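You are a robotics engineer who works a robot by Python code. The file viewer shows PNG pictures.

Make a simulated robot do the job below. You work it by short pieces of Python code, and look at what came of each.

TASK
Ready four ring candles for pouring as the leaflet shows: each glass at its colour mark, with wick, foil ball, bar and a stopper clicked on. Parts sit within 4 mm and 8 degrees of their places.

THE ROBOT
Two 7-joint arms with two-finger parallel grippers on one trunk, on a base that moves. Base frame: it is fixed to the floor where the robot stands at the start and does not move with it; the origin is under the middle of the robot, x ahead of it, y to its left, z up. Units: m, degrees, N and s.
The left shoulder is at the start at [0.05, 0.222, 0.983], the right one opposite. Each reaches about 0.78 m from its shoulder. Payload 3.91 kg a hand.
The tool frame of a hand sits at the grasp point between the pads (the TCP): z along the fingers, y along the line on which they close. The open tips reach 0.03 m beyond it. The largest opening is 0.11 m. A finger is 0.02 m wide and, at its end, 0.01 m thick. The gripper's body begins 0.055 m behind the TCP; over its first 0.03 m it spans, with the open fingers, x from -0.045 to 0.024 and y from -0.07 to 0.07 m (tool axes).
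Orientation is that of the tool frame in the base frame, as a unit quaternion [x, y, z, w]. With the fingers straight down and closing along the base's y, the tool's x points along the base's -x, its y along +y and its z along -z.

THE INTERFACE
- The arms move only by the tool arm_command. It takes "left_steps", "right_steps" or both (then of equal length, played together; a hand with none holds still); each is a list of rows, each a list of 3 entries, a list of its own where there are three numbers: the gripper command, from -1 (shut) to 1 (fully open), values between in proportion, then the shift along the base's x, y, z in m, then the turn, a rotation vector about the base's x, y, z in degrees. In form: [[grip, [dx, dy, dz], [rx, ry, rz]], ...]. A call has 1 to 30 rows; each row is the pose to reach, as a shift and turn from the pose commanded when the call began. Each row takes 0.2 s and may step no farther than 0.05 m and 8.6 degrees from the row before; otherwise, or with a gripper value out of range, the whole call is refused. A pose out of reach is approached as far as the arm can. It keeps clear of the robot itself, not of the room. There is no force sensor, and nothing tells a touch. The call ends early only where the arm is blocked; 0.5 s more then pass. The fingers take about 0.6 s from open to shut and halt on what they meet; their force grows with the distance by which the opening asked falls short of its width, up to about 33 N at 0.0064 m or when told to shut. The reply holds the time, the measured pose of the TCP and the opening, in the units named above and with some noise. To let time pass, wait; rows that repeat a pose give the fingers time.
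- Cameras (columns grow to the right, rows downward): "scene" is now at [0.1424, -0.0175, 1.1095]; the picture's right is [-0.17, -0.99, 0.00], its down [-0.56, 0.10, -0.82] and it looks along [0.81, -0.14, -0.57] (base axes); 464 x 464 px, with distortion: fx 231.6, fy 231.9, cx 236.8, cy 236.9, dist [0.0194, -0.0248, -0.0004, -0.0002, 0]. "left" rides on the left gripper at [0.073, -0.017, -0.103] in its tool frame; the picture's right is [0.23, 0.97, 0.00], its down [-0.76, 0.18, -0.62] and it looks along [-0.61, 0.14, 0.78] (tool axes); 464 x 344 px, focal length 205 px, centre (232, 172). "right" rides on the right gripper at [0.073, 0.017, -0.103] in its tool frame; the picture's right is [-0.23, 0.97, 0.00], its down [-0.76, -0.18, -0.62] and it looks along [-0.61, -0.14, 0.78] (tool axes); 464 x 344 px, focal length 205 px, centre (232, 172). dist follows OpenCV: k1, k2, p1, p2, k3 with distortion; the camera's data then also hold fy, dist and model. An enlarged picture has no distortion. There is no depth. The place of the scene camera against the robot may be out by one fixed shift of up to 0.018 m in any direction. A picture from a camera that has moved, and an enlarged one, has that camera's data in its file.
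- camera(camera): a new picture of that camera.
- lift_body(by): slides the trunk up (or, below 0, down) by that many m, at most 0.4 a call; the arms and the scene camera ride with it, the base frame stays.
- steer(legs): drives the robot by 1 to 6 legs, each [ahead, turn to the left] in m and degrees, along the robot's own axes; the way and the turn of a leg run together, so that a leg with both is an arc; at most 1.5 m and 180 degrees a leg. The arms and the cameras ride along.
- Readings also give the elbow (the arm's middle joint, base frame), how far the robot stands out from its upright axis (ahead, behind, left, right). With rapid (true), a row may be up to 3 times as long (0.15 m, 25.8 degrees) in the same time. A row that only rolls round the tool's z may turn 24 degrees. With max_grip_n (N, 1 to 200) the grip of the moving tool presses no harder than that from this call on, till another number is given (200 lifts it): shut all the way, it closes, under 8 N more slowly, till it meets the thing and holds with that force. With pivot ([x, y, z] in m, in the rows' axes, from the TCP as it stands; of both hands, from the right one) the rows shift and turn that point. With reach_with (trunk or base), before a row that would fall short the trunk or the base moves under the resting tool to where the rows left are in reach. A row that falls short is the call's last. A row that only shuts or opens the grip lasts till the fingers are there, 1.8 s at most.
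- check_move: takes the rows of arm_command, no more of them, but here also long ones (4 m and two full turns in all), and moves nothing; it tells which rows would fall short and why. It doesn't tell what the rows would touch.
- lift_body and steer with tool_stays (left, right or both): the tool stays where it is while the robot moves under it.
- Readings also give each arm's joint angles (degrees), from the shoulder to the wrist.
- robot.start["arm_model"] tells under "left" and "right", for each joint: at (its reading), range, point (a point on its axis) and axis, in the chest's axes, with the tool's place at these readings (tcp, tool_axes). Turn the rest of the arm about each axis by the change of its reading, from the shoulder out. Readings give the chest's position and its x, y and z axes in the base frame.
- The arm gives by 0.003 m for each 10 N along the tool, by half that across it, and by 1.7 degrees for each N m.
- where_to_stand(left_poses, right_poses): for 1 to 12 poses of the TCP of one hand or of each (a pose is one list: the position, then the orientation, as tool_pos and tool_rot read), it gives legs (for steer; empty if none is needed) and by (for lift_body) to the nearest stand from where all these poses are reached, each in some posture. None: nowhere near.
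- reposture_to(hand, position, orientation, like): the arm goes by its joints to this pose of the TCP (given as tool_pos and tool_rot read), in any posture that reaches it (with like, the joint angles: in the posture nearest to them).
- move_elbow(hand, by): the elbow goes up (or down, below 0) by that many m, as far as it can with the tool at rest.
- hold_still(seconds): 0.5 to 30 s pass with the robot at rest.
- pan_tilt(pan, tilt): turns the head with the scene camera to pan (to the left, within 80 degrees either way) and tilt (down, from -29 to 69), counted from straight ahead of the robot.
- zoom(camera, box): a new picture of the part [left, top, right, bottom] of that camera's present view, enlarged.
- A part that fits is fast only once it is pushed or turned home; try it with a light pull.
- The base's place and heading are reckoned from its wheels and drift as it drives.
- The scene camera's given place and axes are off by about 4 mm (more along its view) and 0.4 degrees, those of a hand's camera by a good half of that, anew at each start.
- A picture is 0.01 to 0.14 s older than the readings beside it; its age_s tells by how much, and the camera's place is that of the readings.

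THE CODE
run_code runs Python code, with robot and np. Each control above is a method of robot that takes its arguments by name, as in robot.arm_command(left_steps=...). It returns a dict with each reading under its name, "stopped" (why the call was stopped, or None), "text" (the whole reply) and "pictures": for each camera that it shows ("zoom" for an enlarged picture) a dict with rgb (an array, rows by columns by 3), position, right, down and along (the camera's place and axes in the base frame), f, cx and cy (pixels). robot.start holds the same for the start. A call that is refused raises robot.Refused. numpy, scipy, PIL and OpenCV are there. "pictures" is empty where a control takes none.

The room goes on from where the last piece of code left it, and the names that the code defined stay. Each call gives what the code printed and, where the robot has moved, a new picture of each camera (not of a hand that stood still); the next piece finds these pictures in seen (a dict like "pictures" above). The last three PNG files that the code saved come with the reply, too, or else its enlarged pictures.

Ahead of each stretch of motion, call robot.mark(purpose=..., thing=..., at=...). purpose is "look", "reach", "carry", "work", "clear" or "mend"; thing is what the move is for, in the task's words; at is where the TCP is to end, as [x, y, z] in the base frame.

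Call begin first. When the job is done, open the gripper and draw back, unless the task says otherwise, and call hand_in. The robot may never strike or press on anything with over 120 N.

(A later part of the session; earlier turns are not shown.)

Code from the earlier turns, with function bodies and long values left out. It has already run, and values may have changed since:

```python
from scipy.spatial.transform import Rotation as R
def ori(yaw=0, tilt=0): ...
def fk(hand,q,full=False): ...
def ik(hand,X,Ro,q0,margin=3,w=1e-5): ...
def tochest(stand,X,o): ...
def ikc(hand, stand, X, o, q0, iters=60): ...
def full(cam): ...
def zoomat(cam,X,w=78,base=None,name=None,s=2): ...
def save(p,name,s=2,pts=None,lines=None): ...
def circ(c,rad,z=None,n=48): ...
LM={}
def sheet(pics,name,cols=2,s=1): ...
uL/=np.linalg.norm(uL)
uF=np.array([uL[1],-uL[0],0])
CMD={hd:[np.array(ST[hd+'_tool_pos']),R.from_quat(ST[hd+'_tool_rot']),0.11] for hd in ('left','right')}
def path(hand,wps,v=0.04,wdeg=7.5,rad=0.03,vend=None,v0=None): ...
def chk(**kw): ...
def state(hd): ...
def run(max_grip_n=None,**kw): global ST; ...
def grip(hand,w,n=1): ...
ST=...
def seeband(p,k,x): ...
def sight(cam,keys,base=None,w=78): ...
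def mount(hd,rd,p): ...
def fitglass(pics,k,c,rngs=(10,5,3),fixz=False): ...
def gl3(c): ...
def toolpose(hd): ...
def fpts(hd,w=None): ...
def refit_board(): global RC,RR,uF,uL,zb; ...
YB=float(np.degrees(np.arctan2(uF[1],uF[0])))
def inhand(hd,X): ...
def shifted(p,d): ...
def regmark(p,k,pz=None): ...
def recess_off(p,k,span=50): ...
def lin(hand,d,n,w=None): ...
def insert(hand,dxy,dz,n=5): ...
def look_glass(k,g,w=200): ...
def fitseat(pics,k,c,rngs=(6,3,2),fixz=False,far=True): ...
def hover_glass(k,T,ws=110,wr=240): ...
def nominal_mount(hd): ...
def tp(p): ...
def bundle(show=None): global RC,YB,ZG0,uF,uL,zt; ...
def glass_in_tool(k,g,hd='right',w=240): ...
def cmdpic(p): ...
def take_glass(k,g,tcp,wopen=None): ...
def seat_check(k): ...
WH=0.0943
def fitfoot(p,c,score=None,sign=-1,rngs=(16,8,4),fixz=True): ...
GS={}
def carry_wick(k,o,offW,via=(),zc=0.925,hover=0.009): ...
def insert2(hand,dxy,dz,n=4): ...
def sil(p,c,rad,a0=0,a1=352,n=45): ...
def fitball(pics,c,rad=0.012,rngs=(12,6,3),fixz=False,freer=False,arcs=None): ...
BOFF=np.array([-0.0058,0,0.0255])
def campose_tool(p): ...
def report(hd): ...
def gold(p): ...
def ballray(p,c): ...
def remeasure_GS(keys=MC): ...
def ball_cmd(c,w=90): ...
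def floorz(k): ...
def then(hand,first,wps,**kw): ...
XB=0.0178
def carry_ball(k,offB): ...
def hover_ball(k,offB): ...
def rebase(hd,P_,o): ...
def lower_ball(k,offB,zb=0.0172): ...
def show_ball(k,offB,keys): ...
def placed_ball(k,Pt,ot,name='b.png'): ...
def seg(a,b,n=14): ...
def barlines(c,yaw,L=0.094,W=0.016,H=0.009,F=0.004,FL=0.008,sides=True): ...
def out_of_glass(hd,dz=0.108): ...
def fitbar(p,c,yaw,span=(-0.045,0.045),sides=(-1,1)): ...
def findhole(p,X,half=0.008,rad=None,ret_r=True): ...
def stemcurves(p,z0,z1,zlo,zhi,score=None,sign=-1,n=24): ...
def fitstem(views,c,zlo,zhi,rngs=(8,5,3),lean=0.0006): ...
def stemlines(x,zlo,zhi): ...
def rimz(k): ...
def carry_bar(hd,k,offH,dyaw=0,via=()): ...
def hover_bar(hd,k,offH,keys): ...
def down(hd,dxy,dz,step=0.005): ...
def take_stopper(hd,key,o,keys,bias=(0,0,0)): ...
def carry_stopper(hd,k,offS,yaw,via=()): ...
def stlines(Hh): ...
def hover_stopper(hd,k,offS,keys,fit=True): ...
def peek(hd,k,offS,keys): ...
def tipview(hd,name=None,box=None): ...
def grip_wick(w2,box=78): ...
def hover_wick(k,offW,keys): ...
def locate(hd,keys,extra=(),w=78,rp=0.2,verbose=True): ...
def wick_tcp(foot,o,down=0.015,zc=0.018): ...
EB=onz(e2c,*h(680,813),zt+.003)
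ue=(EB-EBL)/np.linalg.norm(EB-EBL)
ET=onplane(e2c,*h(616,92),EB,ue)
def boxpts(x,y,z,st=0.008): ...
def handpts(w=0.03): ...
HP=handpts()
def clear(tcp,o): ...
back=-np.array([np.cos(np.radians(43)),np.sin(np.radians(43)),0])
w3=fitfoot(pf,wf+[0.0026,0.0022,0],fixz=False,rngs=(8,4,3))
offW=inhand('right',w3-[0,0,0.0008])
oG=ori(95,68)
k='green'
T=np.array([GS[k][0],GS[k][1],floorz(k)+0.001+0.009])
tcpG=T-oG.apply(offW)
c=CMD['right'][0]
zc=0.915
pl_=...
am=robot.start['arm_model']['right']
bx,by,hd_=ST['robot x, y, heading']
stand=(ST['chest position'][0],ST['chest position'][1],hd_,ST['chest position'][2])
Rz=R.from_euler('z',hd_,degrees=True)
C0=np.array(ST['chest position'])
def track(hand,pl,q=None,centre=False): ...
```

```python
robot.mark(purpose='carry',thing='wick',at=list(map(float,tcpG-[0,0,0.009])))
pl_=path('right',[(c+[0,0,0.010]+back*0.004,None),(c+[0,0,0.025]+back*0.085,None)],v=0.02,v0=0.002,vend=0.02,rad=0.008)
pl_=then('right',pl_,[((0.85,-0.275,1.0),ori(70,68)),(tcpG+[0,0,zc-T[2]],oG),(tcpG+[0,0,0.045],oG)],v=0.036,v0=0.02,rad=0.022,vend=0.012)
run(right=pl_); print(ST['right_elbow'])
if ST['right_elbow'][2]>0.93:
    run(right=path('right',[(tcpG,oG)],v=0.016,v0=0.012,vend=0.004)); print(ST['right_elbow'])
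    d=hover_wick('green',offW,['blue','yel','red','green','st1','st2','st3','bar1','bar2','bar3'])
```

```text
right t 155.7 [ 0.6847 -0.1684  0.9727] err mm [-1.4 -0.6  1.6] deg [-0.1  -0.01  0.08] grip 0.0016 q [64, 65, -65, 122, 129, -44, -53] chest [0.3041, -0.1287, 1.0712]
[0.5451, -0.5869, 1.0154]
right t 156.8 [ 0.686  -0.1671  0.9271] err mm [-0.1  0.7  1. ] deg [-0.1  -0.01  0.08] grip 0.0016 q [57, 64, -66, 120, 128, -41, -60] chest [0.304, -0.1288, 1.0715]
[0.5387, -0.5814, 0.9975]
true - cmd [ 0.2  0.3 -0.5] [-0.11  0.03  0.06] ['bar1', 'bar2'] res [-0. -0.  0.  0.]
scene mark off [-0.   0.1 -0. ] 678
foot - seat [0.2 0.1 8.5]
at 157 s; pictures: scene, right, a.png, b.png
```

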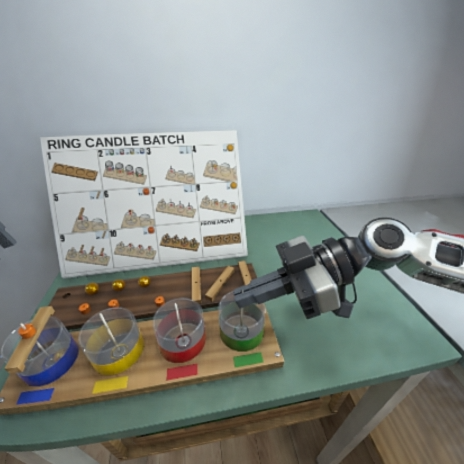

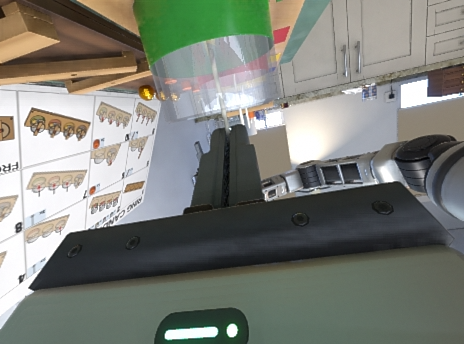

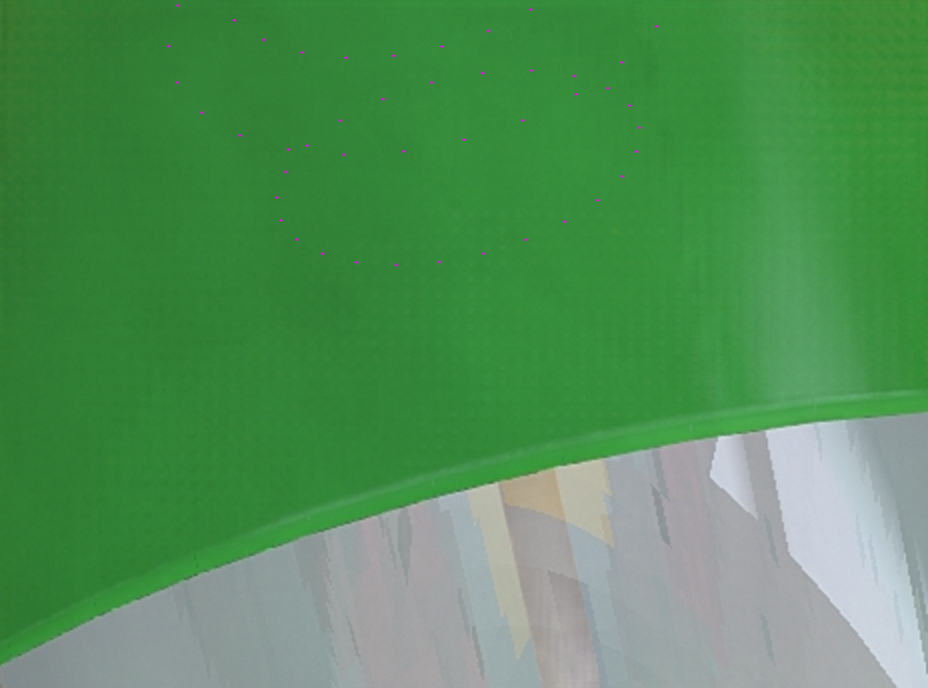

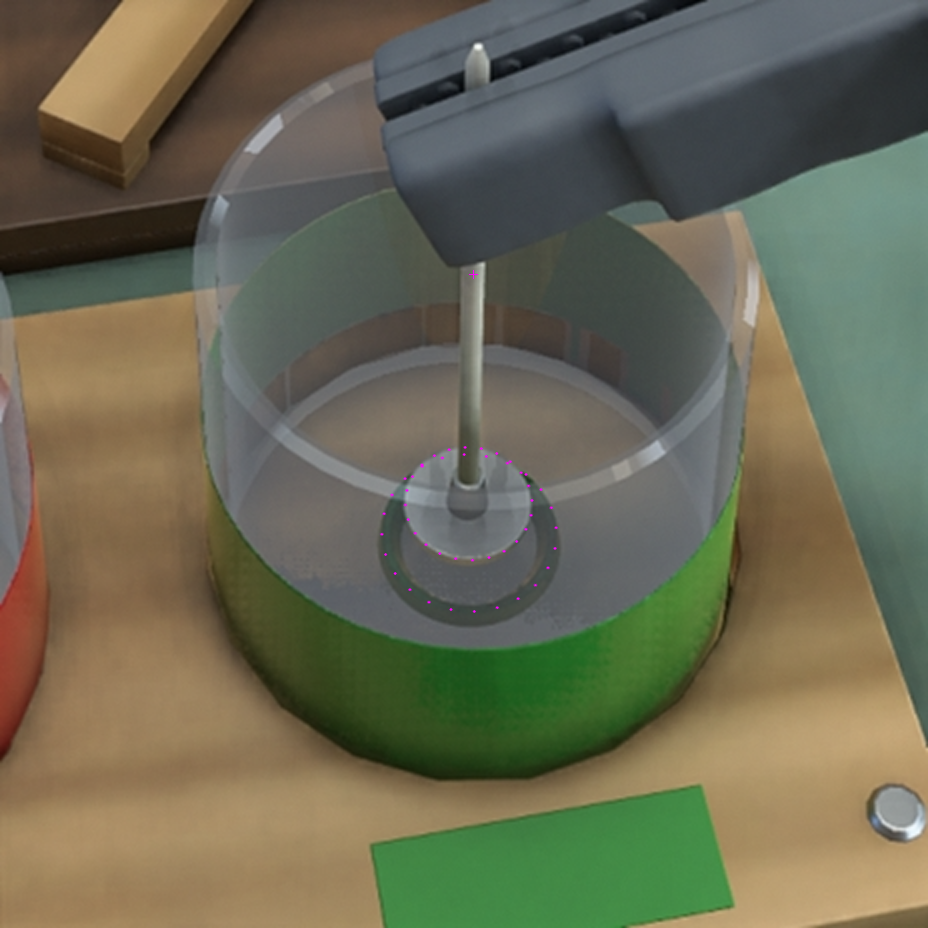

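```python
run(right=insert2('right',-d[:2],-0.0083))
F=CMD['right'][0]+CMD['right'][1].apply(offW)
psz=shifted(zoomat('scene',F+[0,0,.01],w=78),regmark(zoomat('scene',LM['green']),'green'))
save(psz,'a.png',2,lines=[circ(F,0.009,n=24)])
robot.mark(purpose='clear',thing='wick',at=list(map(float,CMD['right'][0])))
run(right=grip('right',0.022,3))
psz=shifted(zoomat('scene',F+[0,0,.03],w=100),regmark(zoomat('scene',LM['green']),'green'))
save(psz,'b.png',2,pts=[np.r_[GS['green'][:2],floorz('green')+z] for z in (0.002,0.03,0.06,WH)])
```

```text
right t 157.9 [ 0.6847 -0.1675  0.9193] err mm [-1.4  0.2  2. ] deg [ 0.01 -0.04  0.02] grip 0.0016 q [55, 63, -66, 119, 128, -41, -61] chest [0.3039, -0.1289, 1.0716]
scene mark off [ 0.   0.1 -0. ] 678
right t 158.8 [ 0.6846 -0.1675  0.9189] err mm [-1.5  0.2  1.6] deg [ 0.12 -0.06 -0.09] grip 0.0219 q [55, 63, -66, 119, 128, -41, -62] chest [0.304, -0.1288, 1.0715]
scene mark off [-0.   0.1 -0. ] 678
at 159 s; pictures: scene, right, a.png, b.png
```

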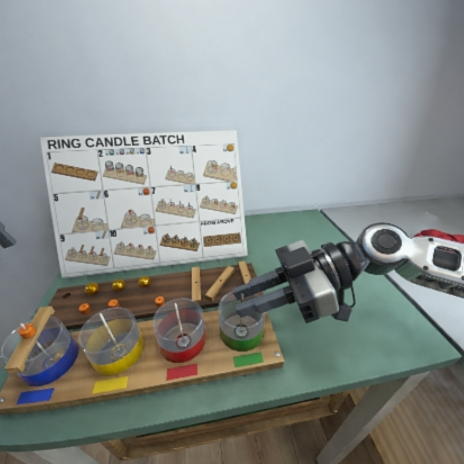

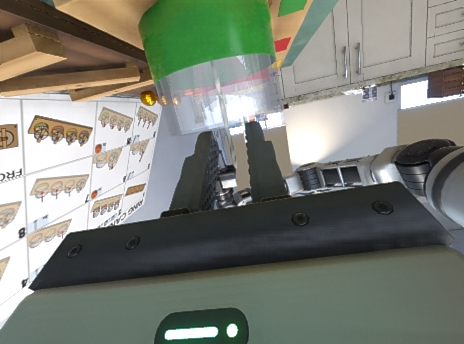

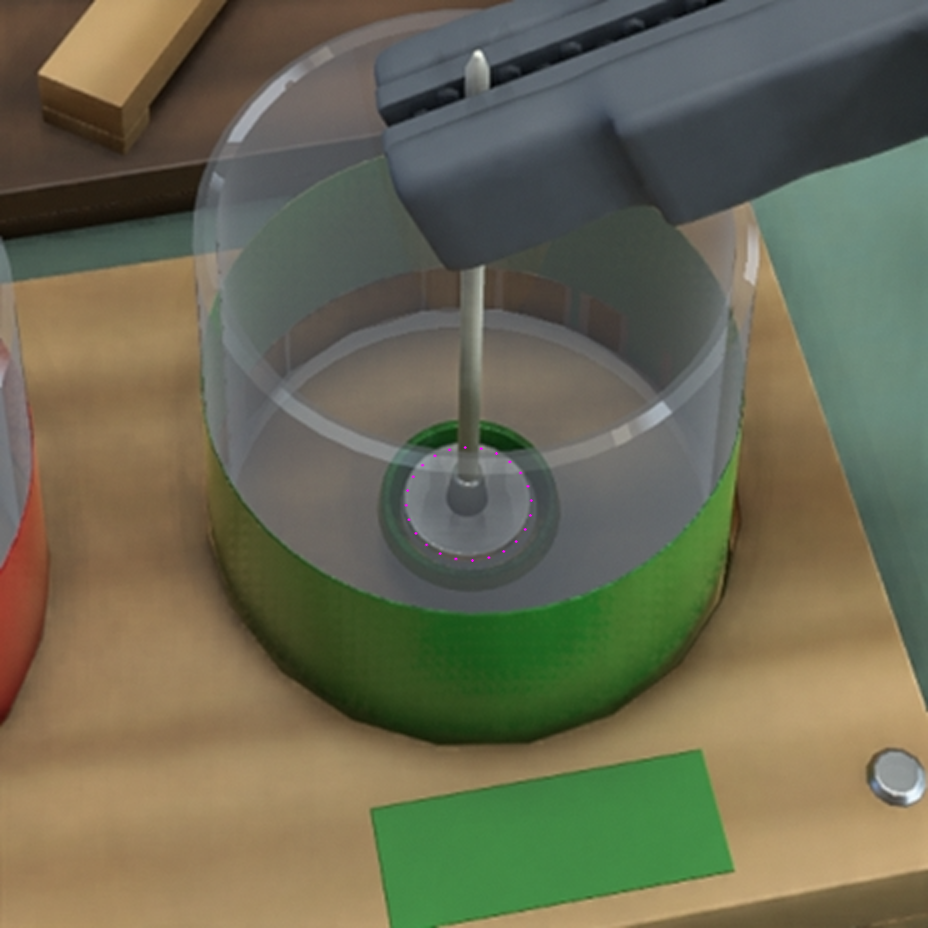

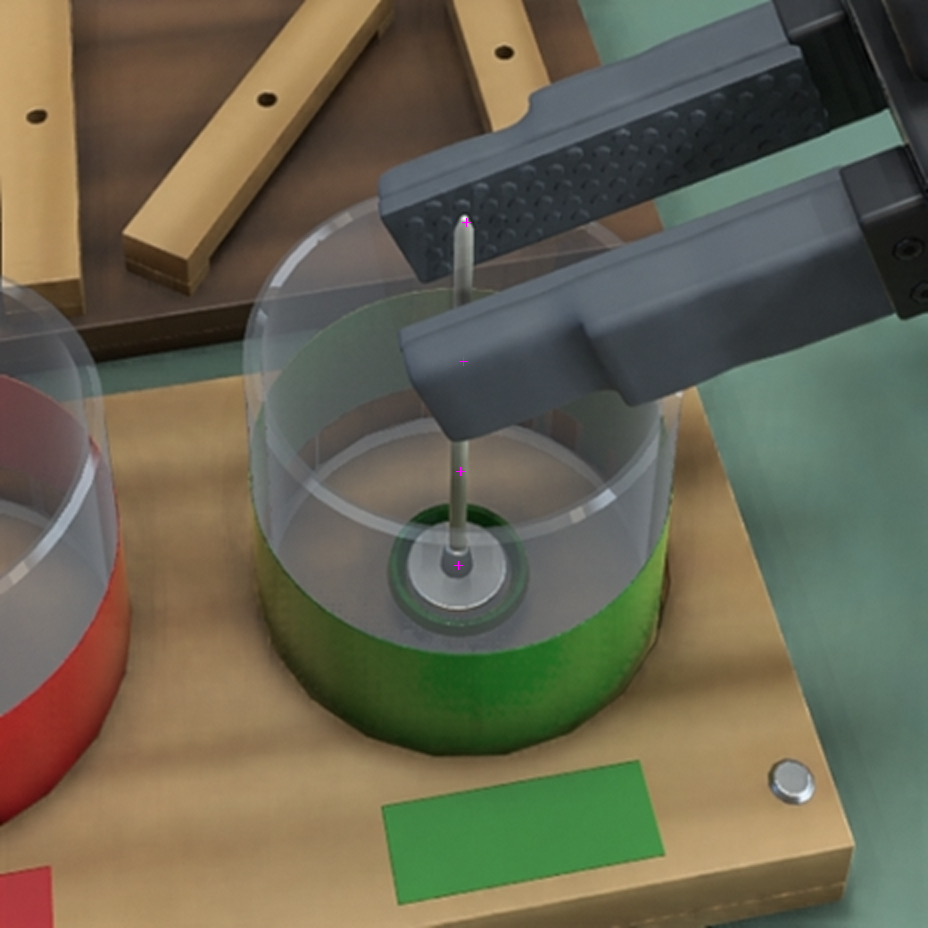

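```python
for k_ in ['ball0','ball1','ball2','ball3','st1','st2','st3','bar1','bar2','bar3']:
    if k_ in LM: print(k_,LM[k_].round(4),'fwd',round(LM[k_]@uF,4),'left',round(LM[k_]@uL,4))
print(EB,ET,ue,EB@uF,BOFF,XB)
print({k_:(v.min(0),v.max(0)) for k_,v in HP.items()})
oP=ori(YB-90,5)
for k_ in ['ball1','ball2','ball3']:
    print(k_,clear(LM[k_]-oP.apply(BOFF),oP))
print(ST['left_joint angles'],ST['left_tool_pos'])
```

```text
ball0 [0.7771 0.1932 0.8406] fwd 0.7964 left 0.0838
ball1 [0.7847 0.1437 0.8406] fwd 0.797 left 0.0338
ball2 [0.7924 0.0945 0.8405] fwd 0.7979 left -0.0161
ball3 [0.8    0.0448 0.8405] fwd 0.7985 left -0.0663
st1 [0.7384 0.1367 0.8429] fwd 0.7502 left 0.0332
st2 [0.746  0.0873 0.8429] fwd 0.7509 left -0.0168
st3 [0.7494 0.0025 0.8429] fwd 0.7426 left -0.1012
bar1 [ 0.7912 -0.0618  0.8429] fwd 0.7751 left -0.1707
bar2 [ 0.7943 -0.1125  0.8429] fwd 0.7711 left -0.2213
bar3 [ 0.8071 -0.1665  0.8429] fwd 0.7763 left -0.2765
[ 0.8999 -0.1767  0.8231] [ 1.0477 -0.1549  1.0841] [ 0.1456 -0.9893  0.    ] 0.8667935409303423 [-0.0058  0.      0.0255] 0.0178
{'fingers': (array([-0.01 , -0.029, -0.055]), array([0.01 , 0.029, 0.03 ])), 'body': (array([-0.045, -0.062, -0.11 ]), array([ 0.026,  0.062, -0.055])), 'wrist': (array([-0.0466, -0.0469, -0.24  ]), array([ 0.047 ,  0.0469, -0.1   ])), 'cam': (array([ 0.058, -0.003, -0.135]), array([ 0.1 ,  0.04, -0.09]))}
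ball1 {'fingers': (37, 256, 15), 'body': (49, 223, 98), 'wrist': (85, 238, 141), 'cam': (83, 245, 126)}
ball2 {'fingers': (36, 255, 15), 'body': (48, 222, 98), 'wrist': (85, 237, 141), 'cam': (81, 244, 126)}
ball3 {'fingers': (36, 255, 15), 'body': (48, 222, 98), 'wrist': (85, 237, 141), 'cam': (81, 244, 126)}
[113.3, 54.4, -108.3, 77.6, 116.5, -88.0, -67.7] [0.7615, 0.2485, 0.9802]
at 159 s; pictures: none, as the robot has not moved
```

```python
cR=CMD['right'][0]; zt_=CMD['right'][1].apply([0,0,1])
parkR=np.array([0.77,-0.36,1.0]); oV=ori(YB,0)
pr=path('right',[(cR-zt_*0.04+[0,0,0.015],None),(parkR,oV,0.029)],v=0.035,v0=0.008,vend=0.015,rad=0.02)
preB=LM['ball1']-oP.apply(BOFF)+[0,0,0.032]
pl=path('left',[(preB+[0,0,0.05],oP,0.038),(preB,oP,0.038)],v=0.025,v0=0.008,vend=0.005,rad=0.03)
print(len(pr),len(pl))
n=max(len(pr),len(pl))
chk(right=pr); chk(left=pl)
track('right',pr[::3]+[pr[-1]])
```

```text
17 8
every row is in reach
every row is in reach
[ 0.687 -0.18   0.927] elbow [ 0.534 -0.589  1.002] wrist [ 0.703 -0.355  0.999] [ 55  66 -65 120 130 -43 -63] 0.0
[ 0.7   -0.225  0.954] elbow [ 0.508 -0.61   1.036] wrist [ 0.694 -0.39   1.049] [ 62  74 -64 123 126 -46 -44] 0.0
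[ 0.717 -0.258  0.965] elbow [ 0.505 -0.613  1.053] wrist [ 0.688 -0.394  1.095] [ 71  76 -64 124 111 -56 -12] 0.0
[ 0.734 -0.29   0.976] elbow [ 0.524 -0.605  1.063] wrist [ 0.697 -0.386  1.136] [ 80  73 -65 121 103 -73  13] 0.0
[ 0.751 -0.323  0.987] elbow [ 0.553 -0.587  1.075] wrist [ 0.723 -0.373  1.169] [ 87  66 -68 114  99 -91  30] 0.0
[ 0.767 -0.354  0.998] elbow [ 0.581 -0.564  1.09 ] wrist [ 0.761 -0.361  1.188] [  93   59  -72  103   97 -107   42] 0.0
[ 0.77 -0.36  1.  ] elbow [ 0.586 -0.56   1.092] wrist [ 0.77 -0.36  1.19] [  94   58  -73  101   96 -109   44] 0.0
at 159 s; pictures: scene
```

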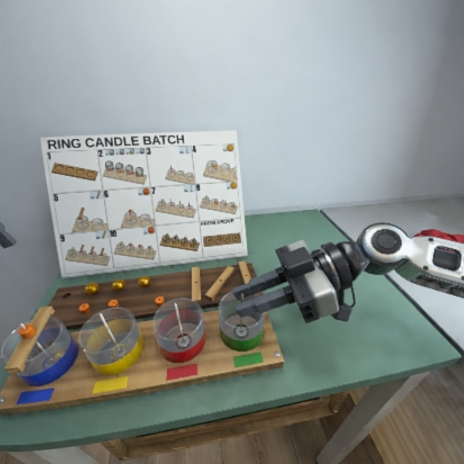

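```python
pl=path('left',[(preB+[0,0,0.05],oP,0.038),(preB,oP,0.038)],v=0.013,v0=0.005,vend=0.004,rad=0.03)
print(len(pl)); pl=[tuple(CMD['left'])]*max(0,len(pr)-len(pl))+pl
robot.mark(purpose='reach',thing='foil ball',at=list(map(float,preB-[0,0,0.032])))
run(left=pl,right=pr)
KEYS=['blue','yel','red','green','st1','st2','st3','bar1','bar2','bar3']
Pt,ot=locate('left',KEYS); rebase('left',Pt,ot)
cb=ball_cmd(LM['ball1'])
save(full('left'),'b.png',2)
```

```text
14
left t 162.9 [0.7845 0.1508 0.8978] err mm [ 0.9 -0.9  0.3] deg [ 0.21 -0.05 -0.07] grip 0.0376 q [107, 40, -113, 84, 108, -76, -50] chest [0.3038, -0.1291, 1.0733]
right t 162.9 [ 0.7698 -0.3597  1.0002] err mm [-0.2  0.3  0.2] deg [-0.01  0.11 -0.16] grip 0.0282 q [96, 58, -76, 100, 97, -108, 43] chest [0.3038, -0.1291, 1.0733]
true - cmd [1.2 0.2 0.1] [ 0.12 -0.09 -0.09] ['st1'] res [0. 0.]
med px 0.66 45
ball [0.1 0.1 0. ] r 11.77 in tool [-3.1 -1.2 57.5]
at 163 s; pictures: scene, right, left, a.png, b.png
```

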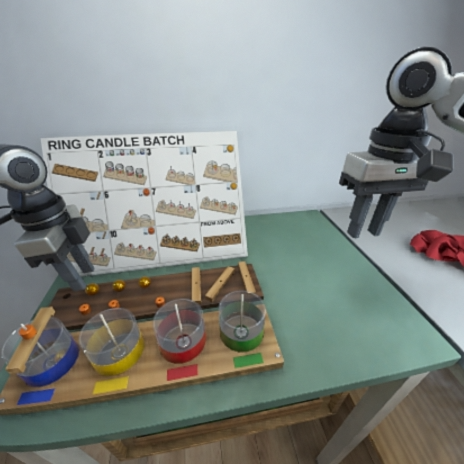

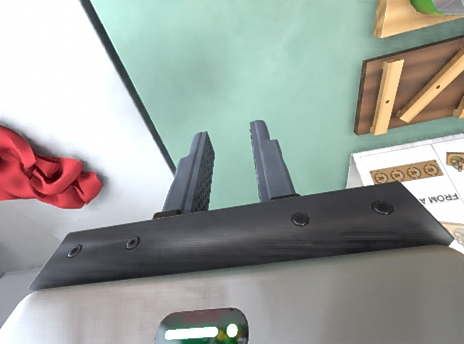

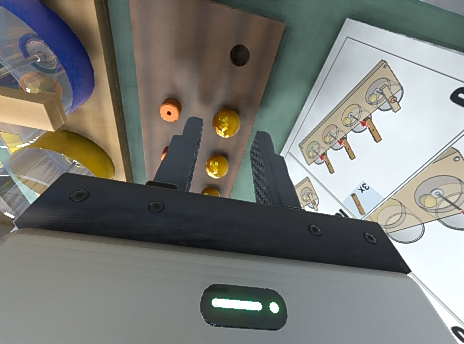

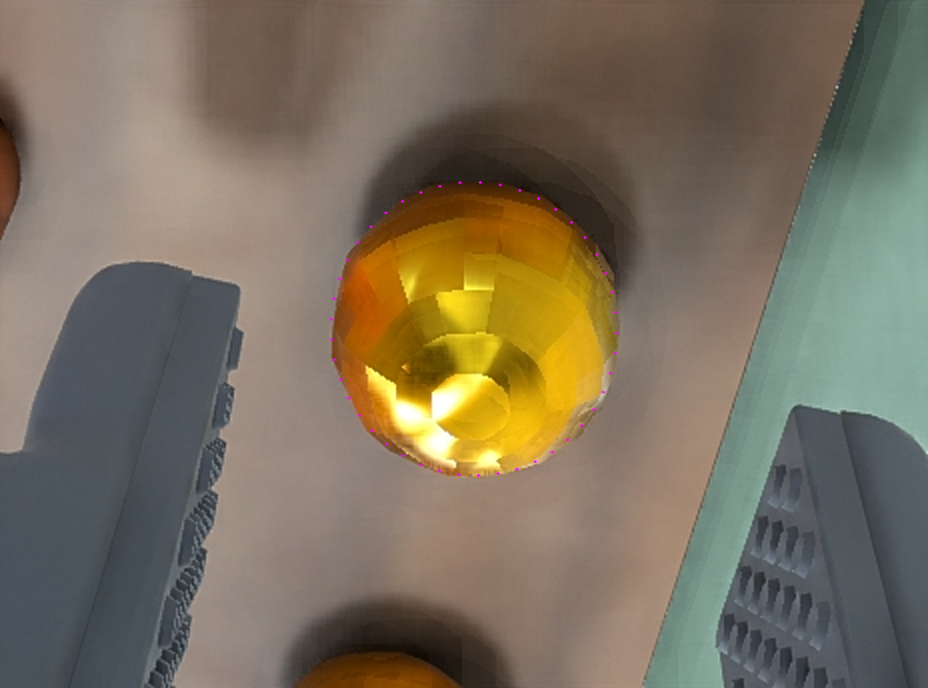

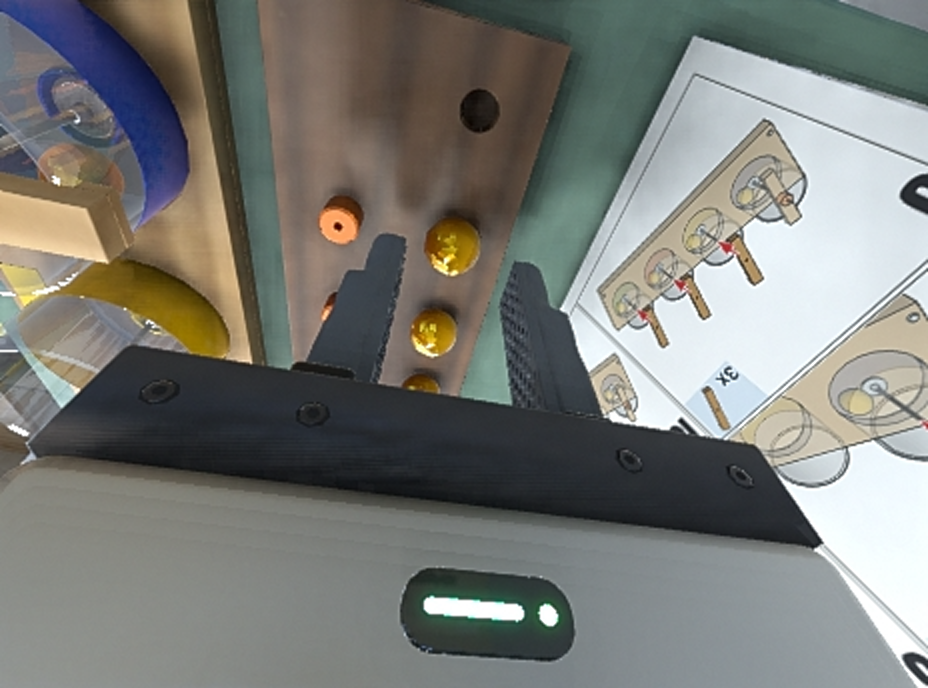

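```python
base=full('scene'); ims=[]
for k_ in ['blue','yel','red','green']:
    z=zoomat('scene',GS[k_]*[1,1,0]+[0,0,0.875],w=100,base=base)
    ims.append(save(z,None,1,pts=[np.r_[GS[k_][:2],floorz(k_)+WH]]))
sheet(ims,'a.png',2)
```

```text
at 163 s; pictures: a.png
```

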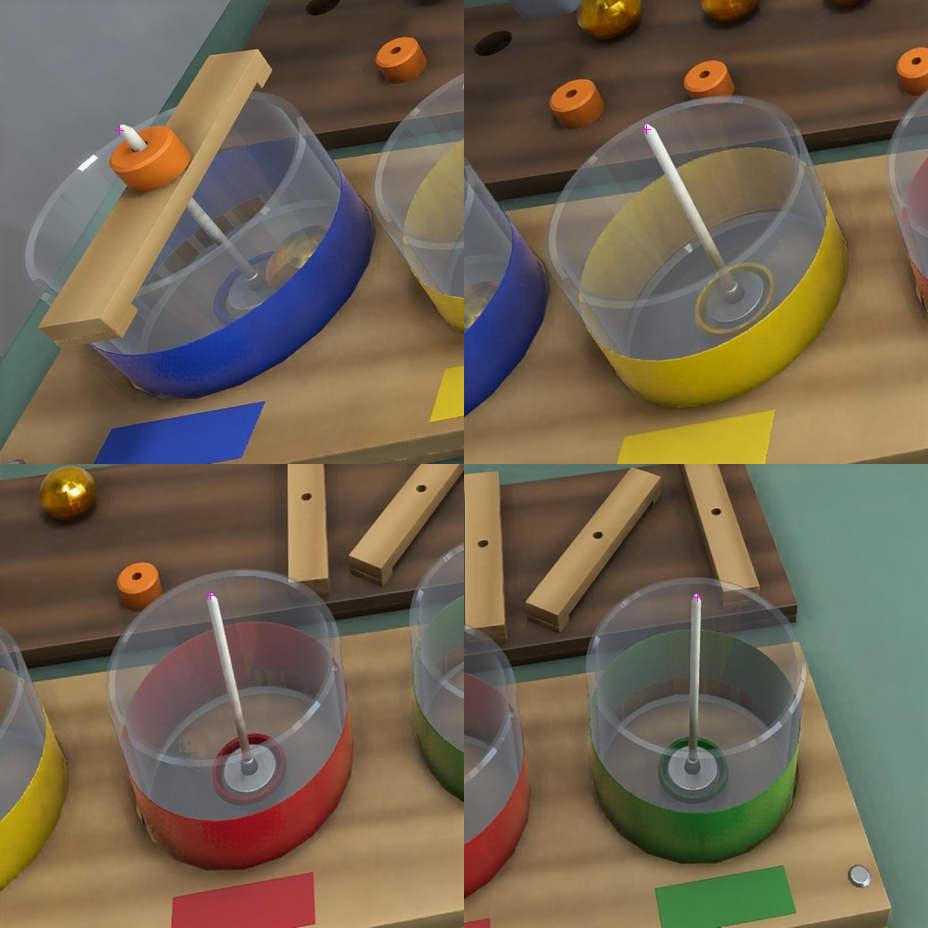

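```python
def take_ball(cb,keys):
    tcp=cb-oP.apply(BOFF); c=CMD['left'][0]
    robot.mark(purpose='reach',thing='foil ball',at=list(map(float,tcp)))
    run(left=path('left',[((tcp[0],tcp[1],c[2]-0.008),oP,0.035),(tcp,oP,0.035)],v=0.011,v0=0.005,vend=0.002,rad=0.004))
    run(left=grip('left',0.0),max_grip_n=10)
    Pt,ot=locate('left',keys); rebase('left',Pt,ot)
    c2=ball_cmd(cb,w=110)
    return inhand('left',c2)
offB=take_ball(cb,KEYS); print(offB)
save(full('left'),'b.png',2)
```

```text
left t 164.2 [0.783  0.1528 0.8655] err mm [-0.6  1.   0. ] deg [-0.36 -0.01 -0.16] grip 0.0353 q [104, 40, -115, 84, 107, -72, -50] chest [0.3041, -0.129, 1.0719]
left t 165.5 [0.7831 0.1527 0.8656] err mm [-0.5  0.9  0.1] deg [-0.43 -0.1  -0.16] grip 0.0229 q [104, 40, -115, 84, 107, -72, -50] chest [0.3041, -0.129, 1.0719]
true - cmd [-0.2  0.4  0. ] [-0.27 -0.07 -0.11] ['st1', 'st2'] res [ 0.  0. -0. -0.]
med px 0.75 42
ball [ 0.2 -0.1  0. ] r 12.0 in tool [-6.2  0.3 25.6]
[-0.0062  0.0003  0.0256]
at 166 s; pictures: scene, left, a.png, b.png
```

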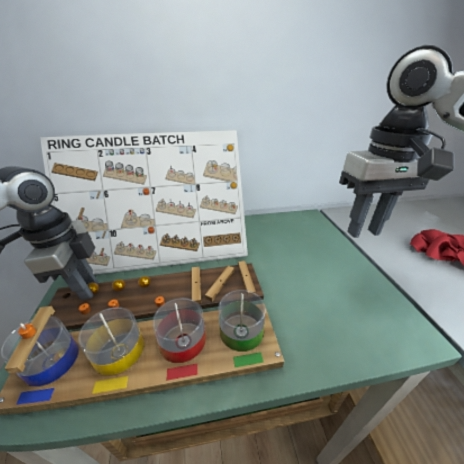

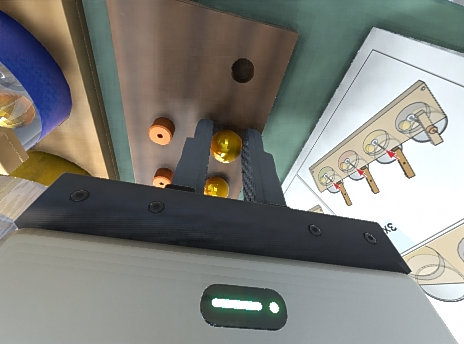

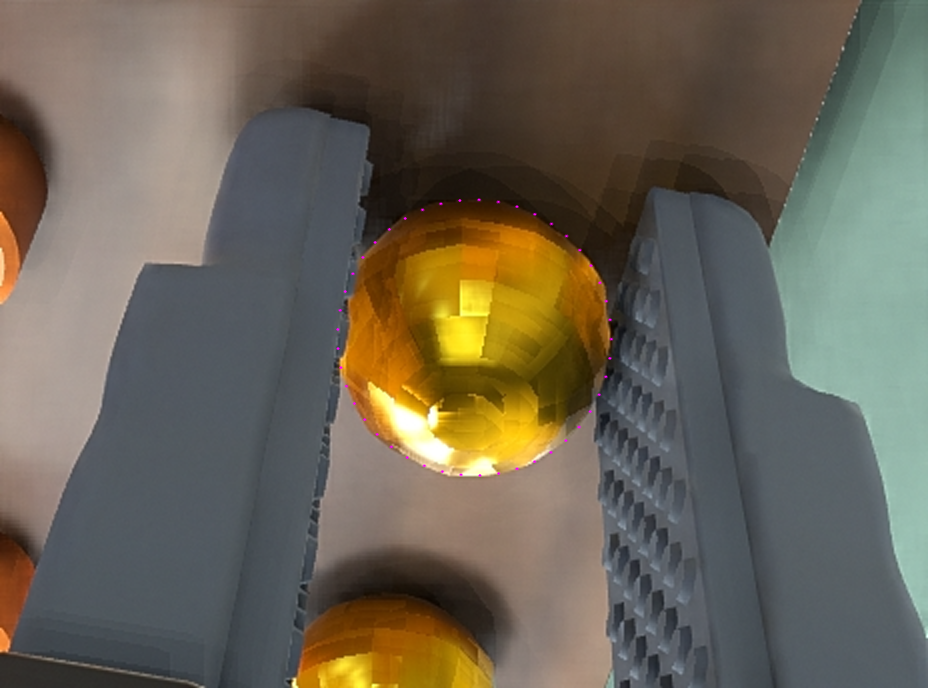

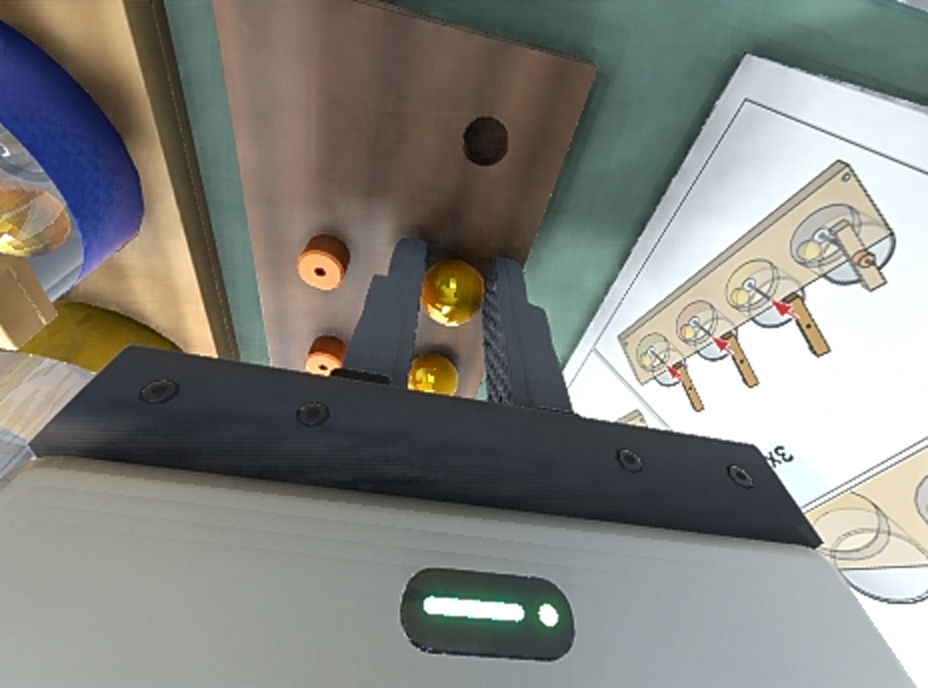

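```python
def boxlines(hd,xr,yr,zr):
    p,o=toolpose(hd); L=[]
    cs=[np.array([x,y,z]) for x in xr for y in yr for z in zr]
    for i,a in enumerate(cs):
        for b in cs[i+1:]:
            if (a!=b).sum()==1: L.append(p+o.apply(np.linspace(a,b,14)))
    return L
base=full('scene')
p,o=toolpose('right'); z=zoomat('scene',p+o.apply([0.06,0.017,-0.11]),w=110,base=base); save(z,'a.png',2,lines=boxlines('right',(.058,.1),(-.003,.04),(-.135,-.09)),pts=[p+o.apply([0.073,0.017,-0.103])])
p,o=toolpose('left'); z=zoomat('scene',p+o.apply([0.04,-0.017,-0.11]),w=130,base=base); save(z,'b.png',2,lines=boxlines('left',(.058,.1),(-.04,.003),(-.135,-.09)),pts=[p+o.apply([0.073,-0.017,-0.103])])
```

```text
at 166 s; pictures: a.png, b.png
```

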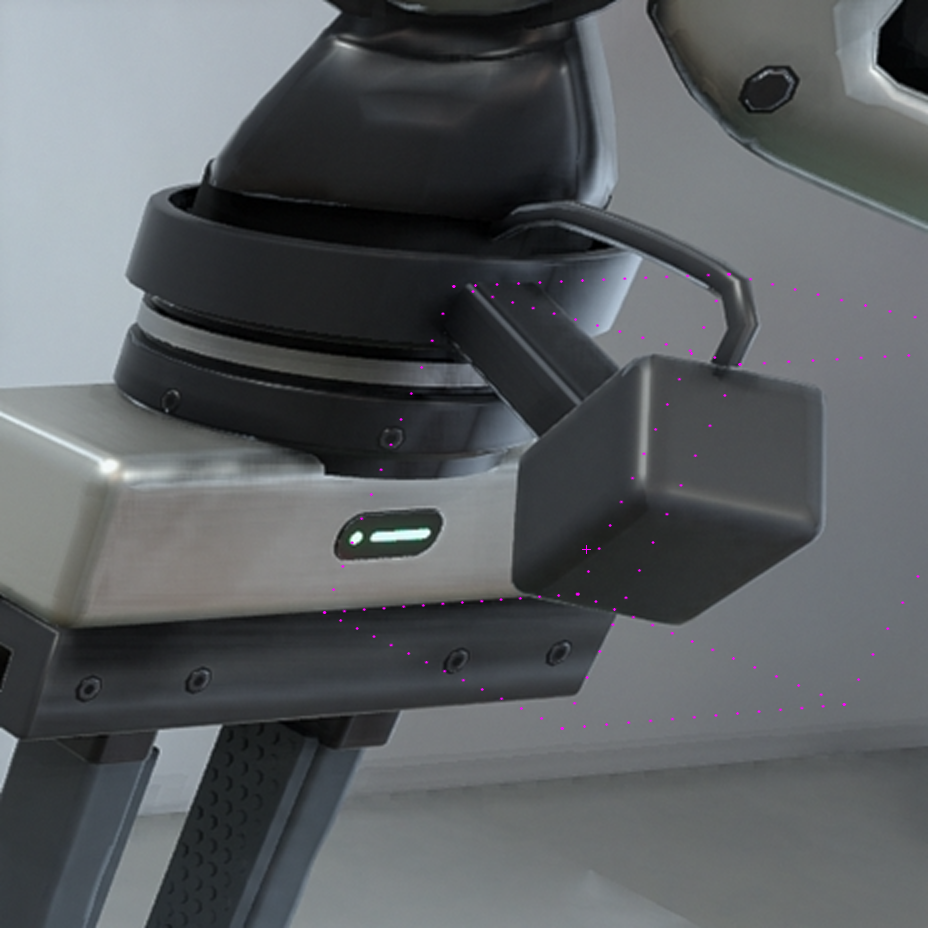

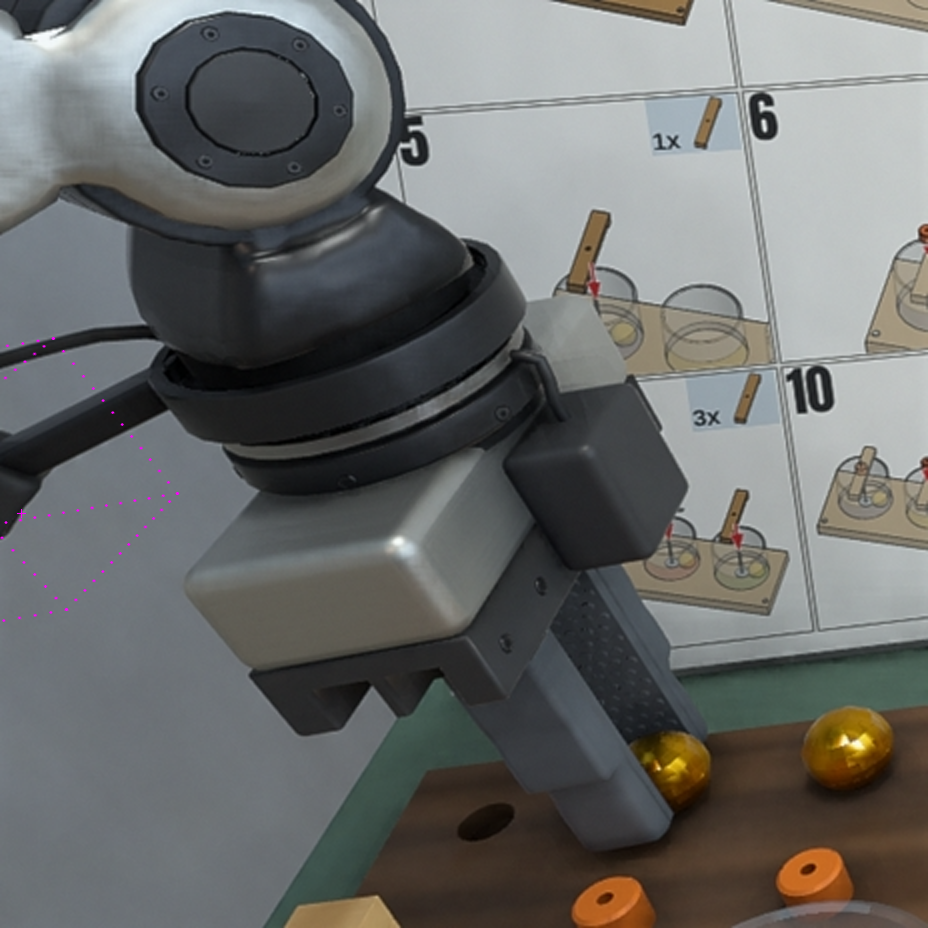

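```python
carry_ball('yel',offB)
Pt,ot=show_ball('yel',offB,KEYS); rebase('left',Pt,ot)
```

```text
every row is in reach
left t 169.3 [0.6568 0.0378 0.9316] err mm [ 0.3 -2.1  0.5] deg [0.32 0.27 0.12] grip 0.0229 q [115, 47, -111, 120, 110, -67, -22] chest [0.3046, -0.1283, 1.0729]
true - cmd [ 0.3 -0.5 -0.8] [0.26 0.1  0.02] ['yel', 'red', 'st2', 'st3', 'bar1'] res [-0.  -0.1  0.1  0.   0.  -0.  -0.1  0.  -0.   0. ]
ball: right 18.2 ahead 0.2 above floor 76.4
wick tip in tool [6.8 0.1 3.7]
scene mark off [0.1 0.3 0. ] 694
at 169 s; pictures: scene, left, a.png, b.png
```

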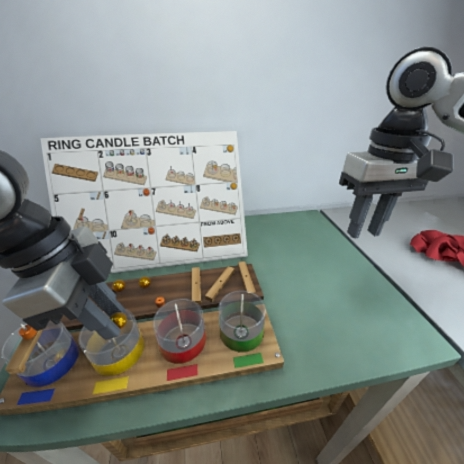

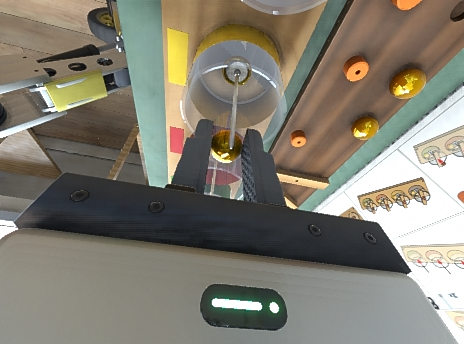

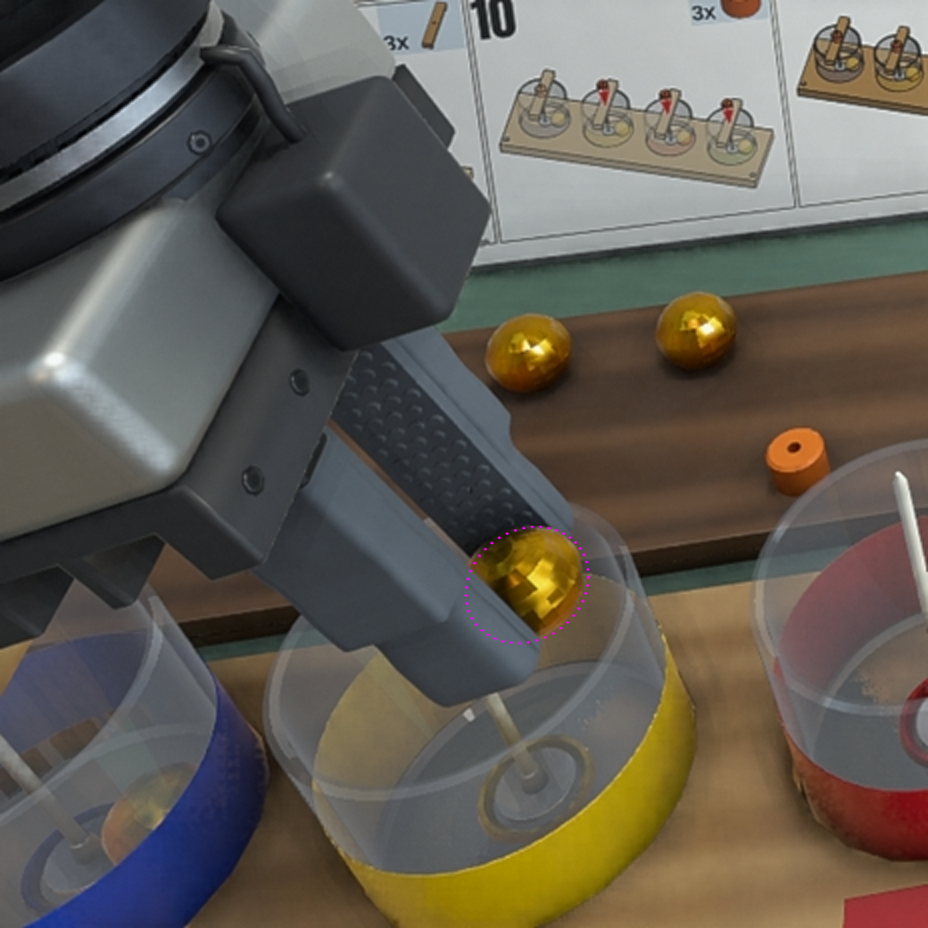

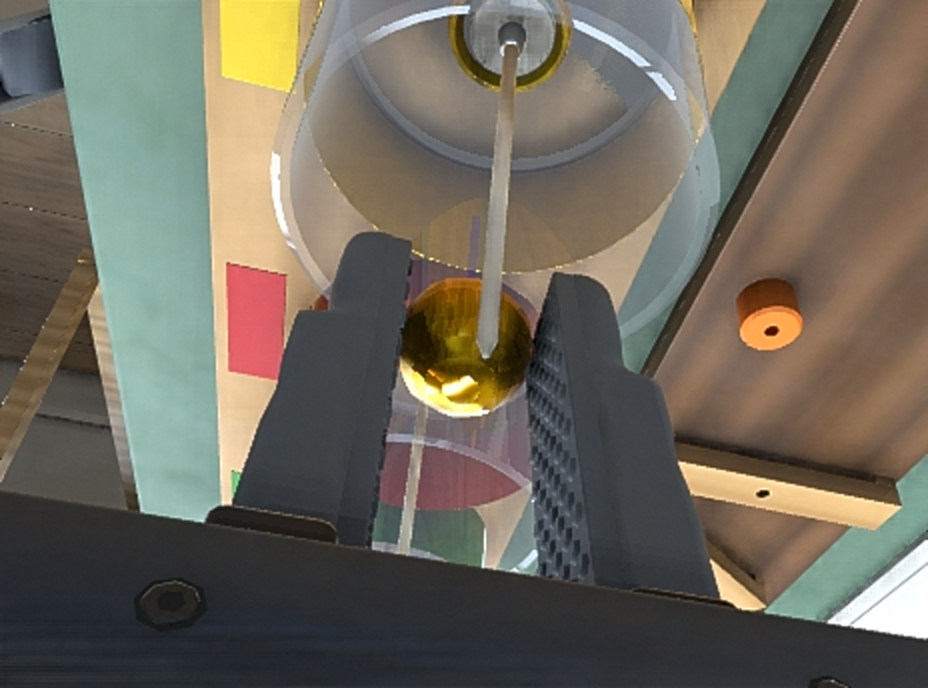

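```python
lower_ball('yel',offB)
Pt,ot=show_ball('yel',offB,KEYS)
```

```text
left t 171.0 [0.6556 0.0384 0.8725] err mm [-0.9 -1.5  1.4] deg [-0.16  0.21 -0.05] grip 0.0229 q [108, 46, -116, 120, 101, -59, -21] chest [0.304, -0.1277, 1.0761]
true - cmd [-0.7 -0.   0.6] [-0.14  0.13  0.04] ['st2', 'st3'] res [-0. -0.  0. -0.]
ball: right 17.8 ahead -0.8 above floor 17.8
wick tip in tool [ -9.    0.9 -52.8]
scene mark off [0.  0.1 0. ] 690
at 171 s; pictures: scene, left, a.png, b.png
```

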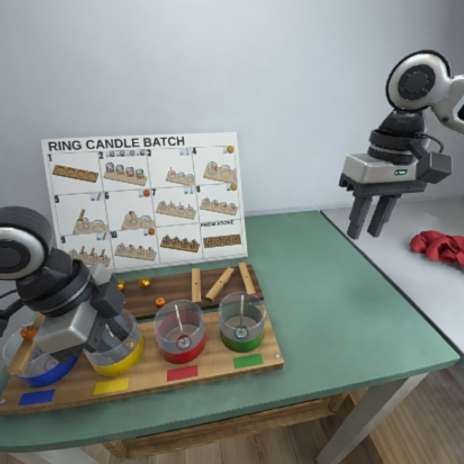

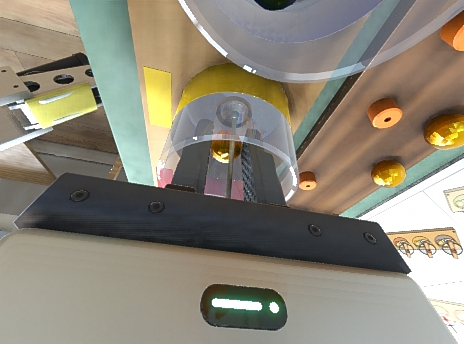

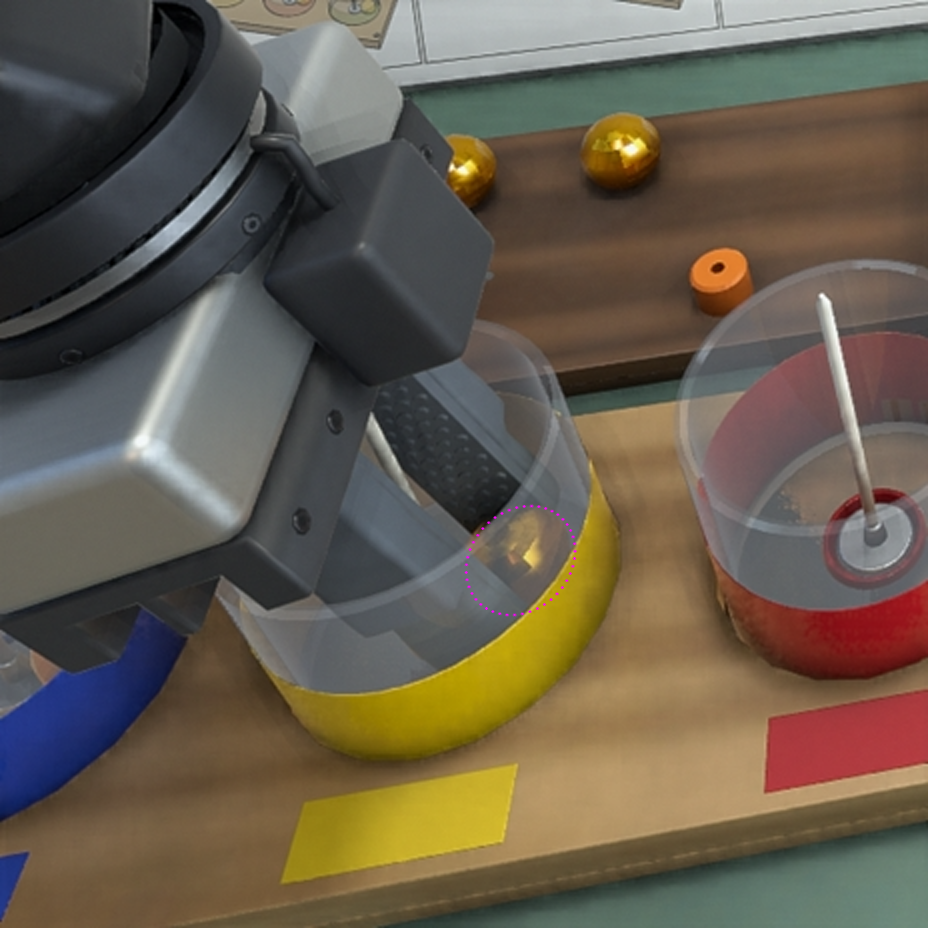

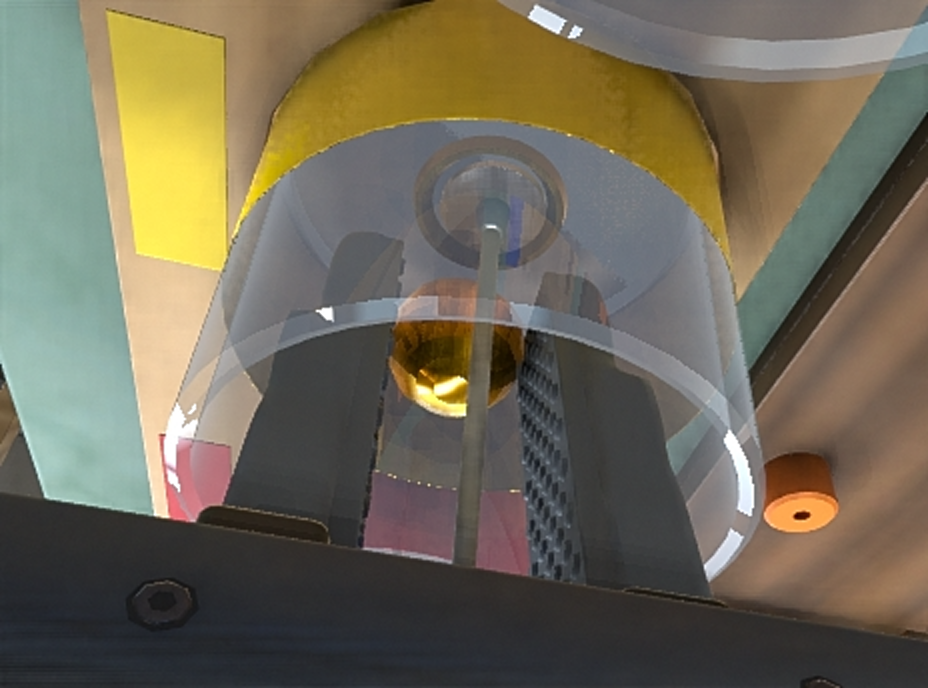

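```python
robot.mark(purpose='clear',thing='foil ball',at=list(map(float,CMD['left'][0]+[0,0,0.11])))
run(left=grip('left',0.027,4))
pg,Bn=placed_ball('yel',Pt,ot); PG={'yel':pg}
x=fitball([pg],Bn,rad=0.0118,rngs=(16,8,4),fixz=True)
d=x[:3]-GS['yel']; print('right',-d@uL*1000,'ahead',d@uF*1000)
pz=shifted(zoomat('scene',Bn+[0,0,.02],w=100),regmark(zoomat('scene',LM['yel']),'yel')); save(pz,'a.png',2,lines=[sil(pz,Bn,0.0118)[0]])
```

```text
left t 172.1 [0.6556 0.0383 0.8725] err mm [-0.9 -1.6  1.4] deg [-0.16  0.21 -0.05] grip 0.0268 q [108, 46, -116, 120, 101, -59, -21] chest [0.304, -0.1277, 1.0761]
med px 0.55 42
right 22.589533599115885 ahead -1.3523577292960185
scene mark off [-0.1  0.2  0. ] 691
at 172 s; pictures: scene, left, b.png, a.png
```

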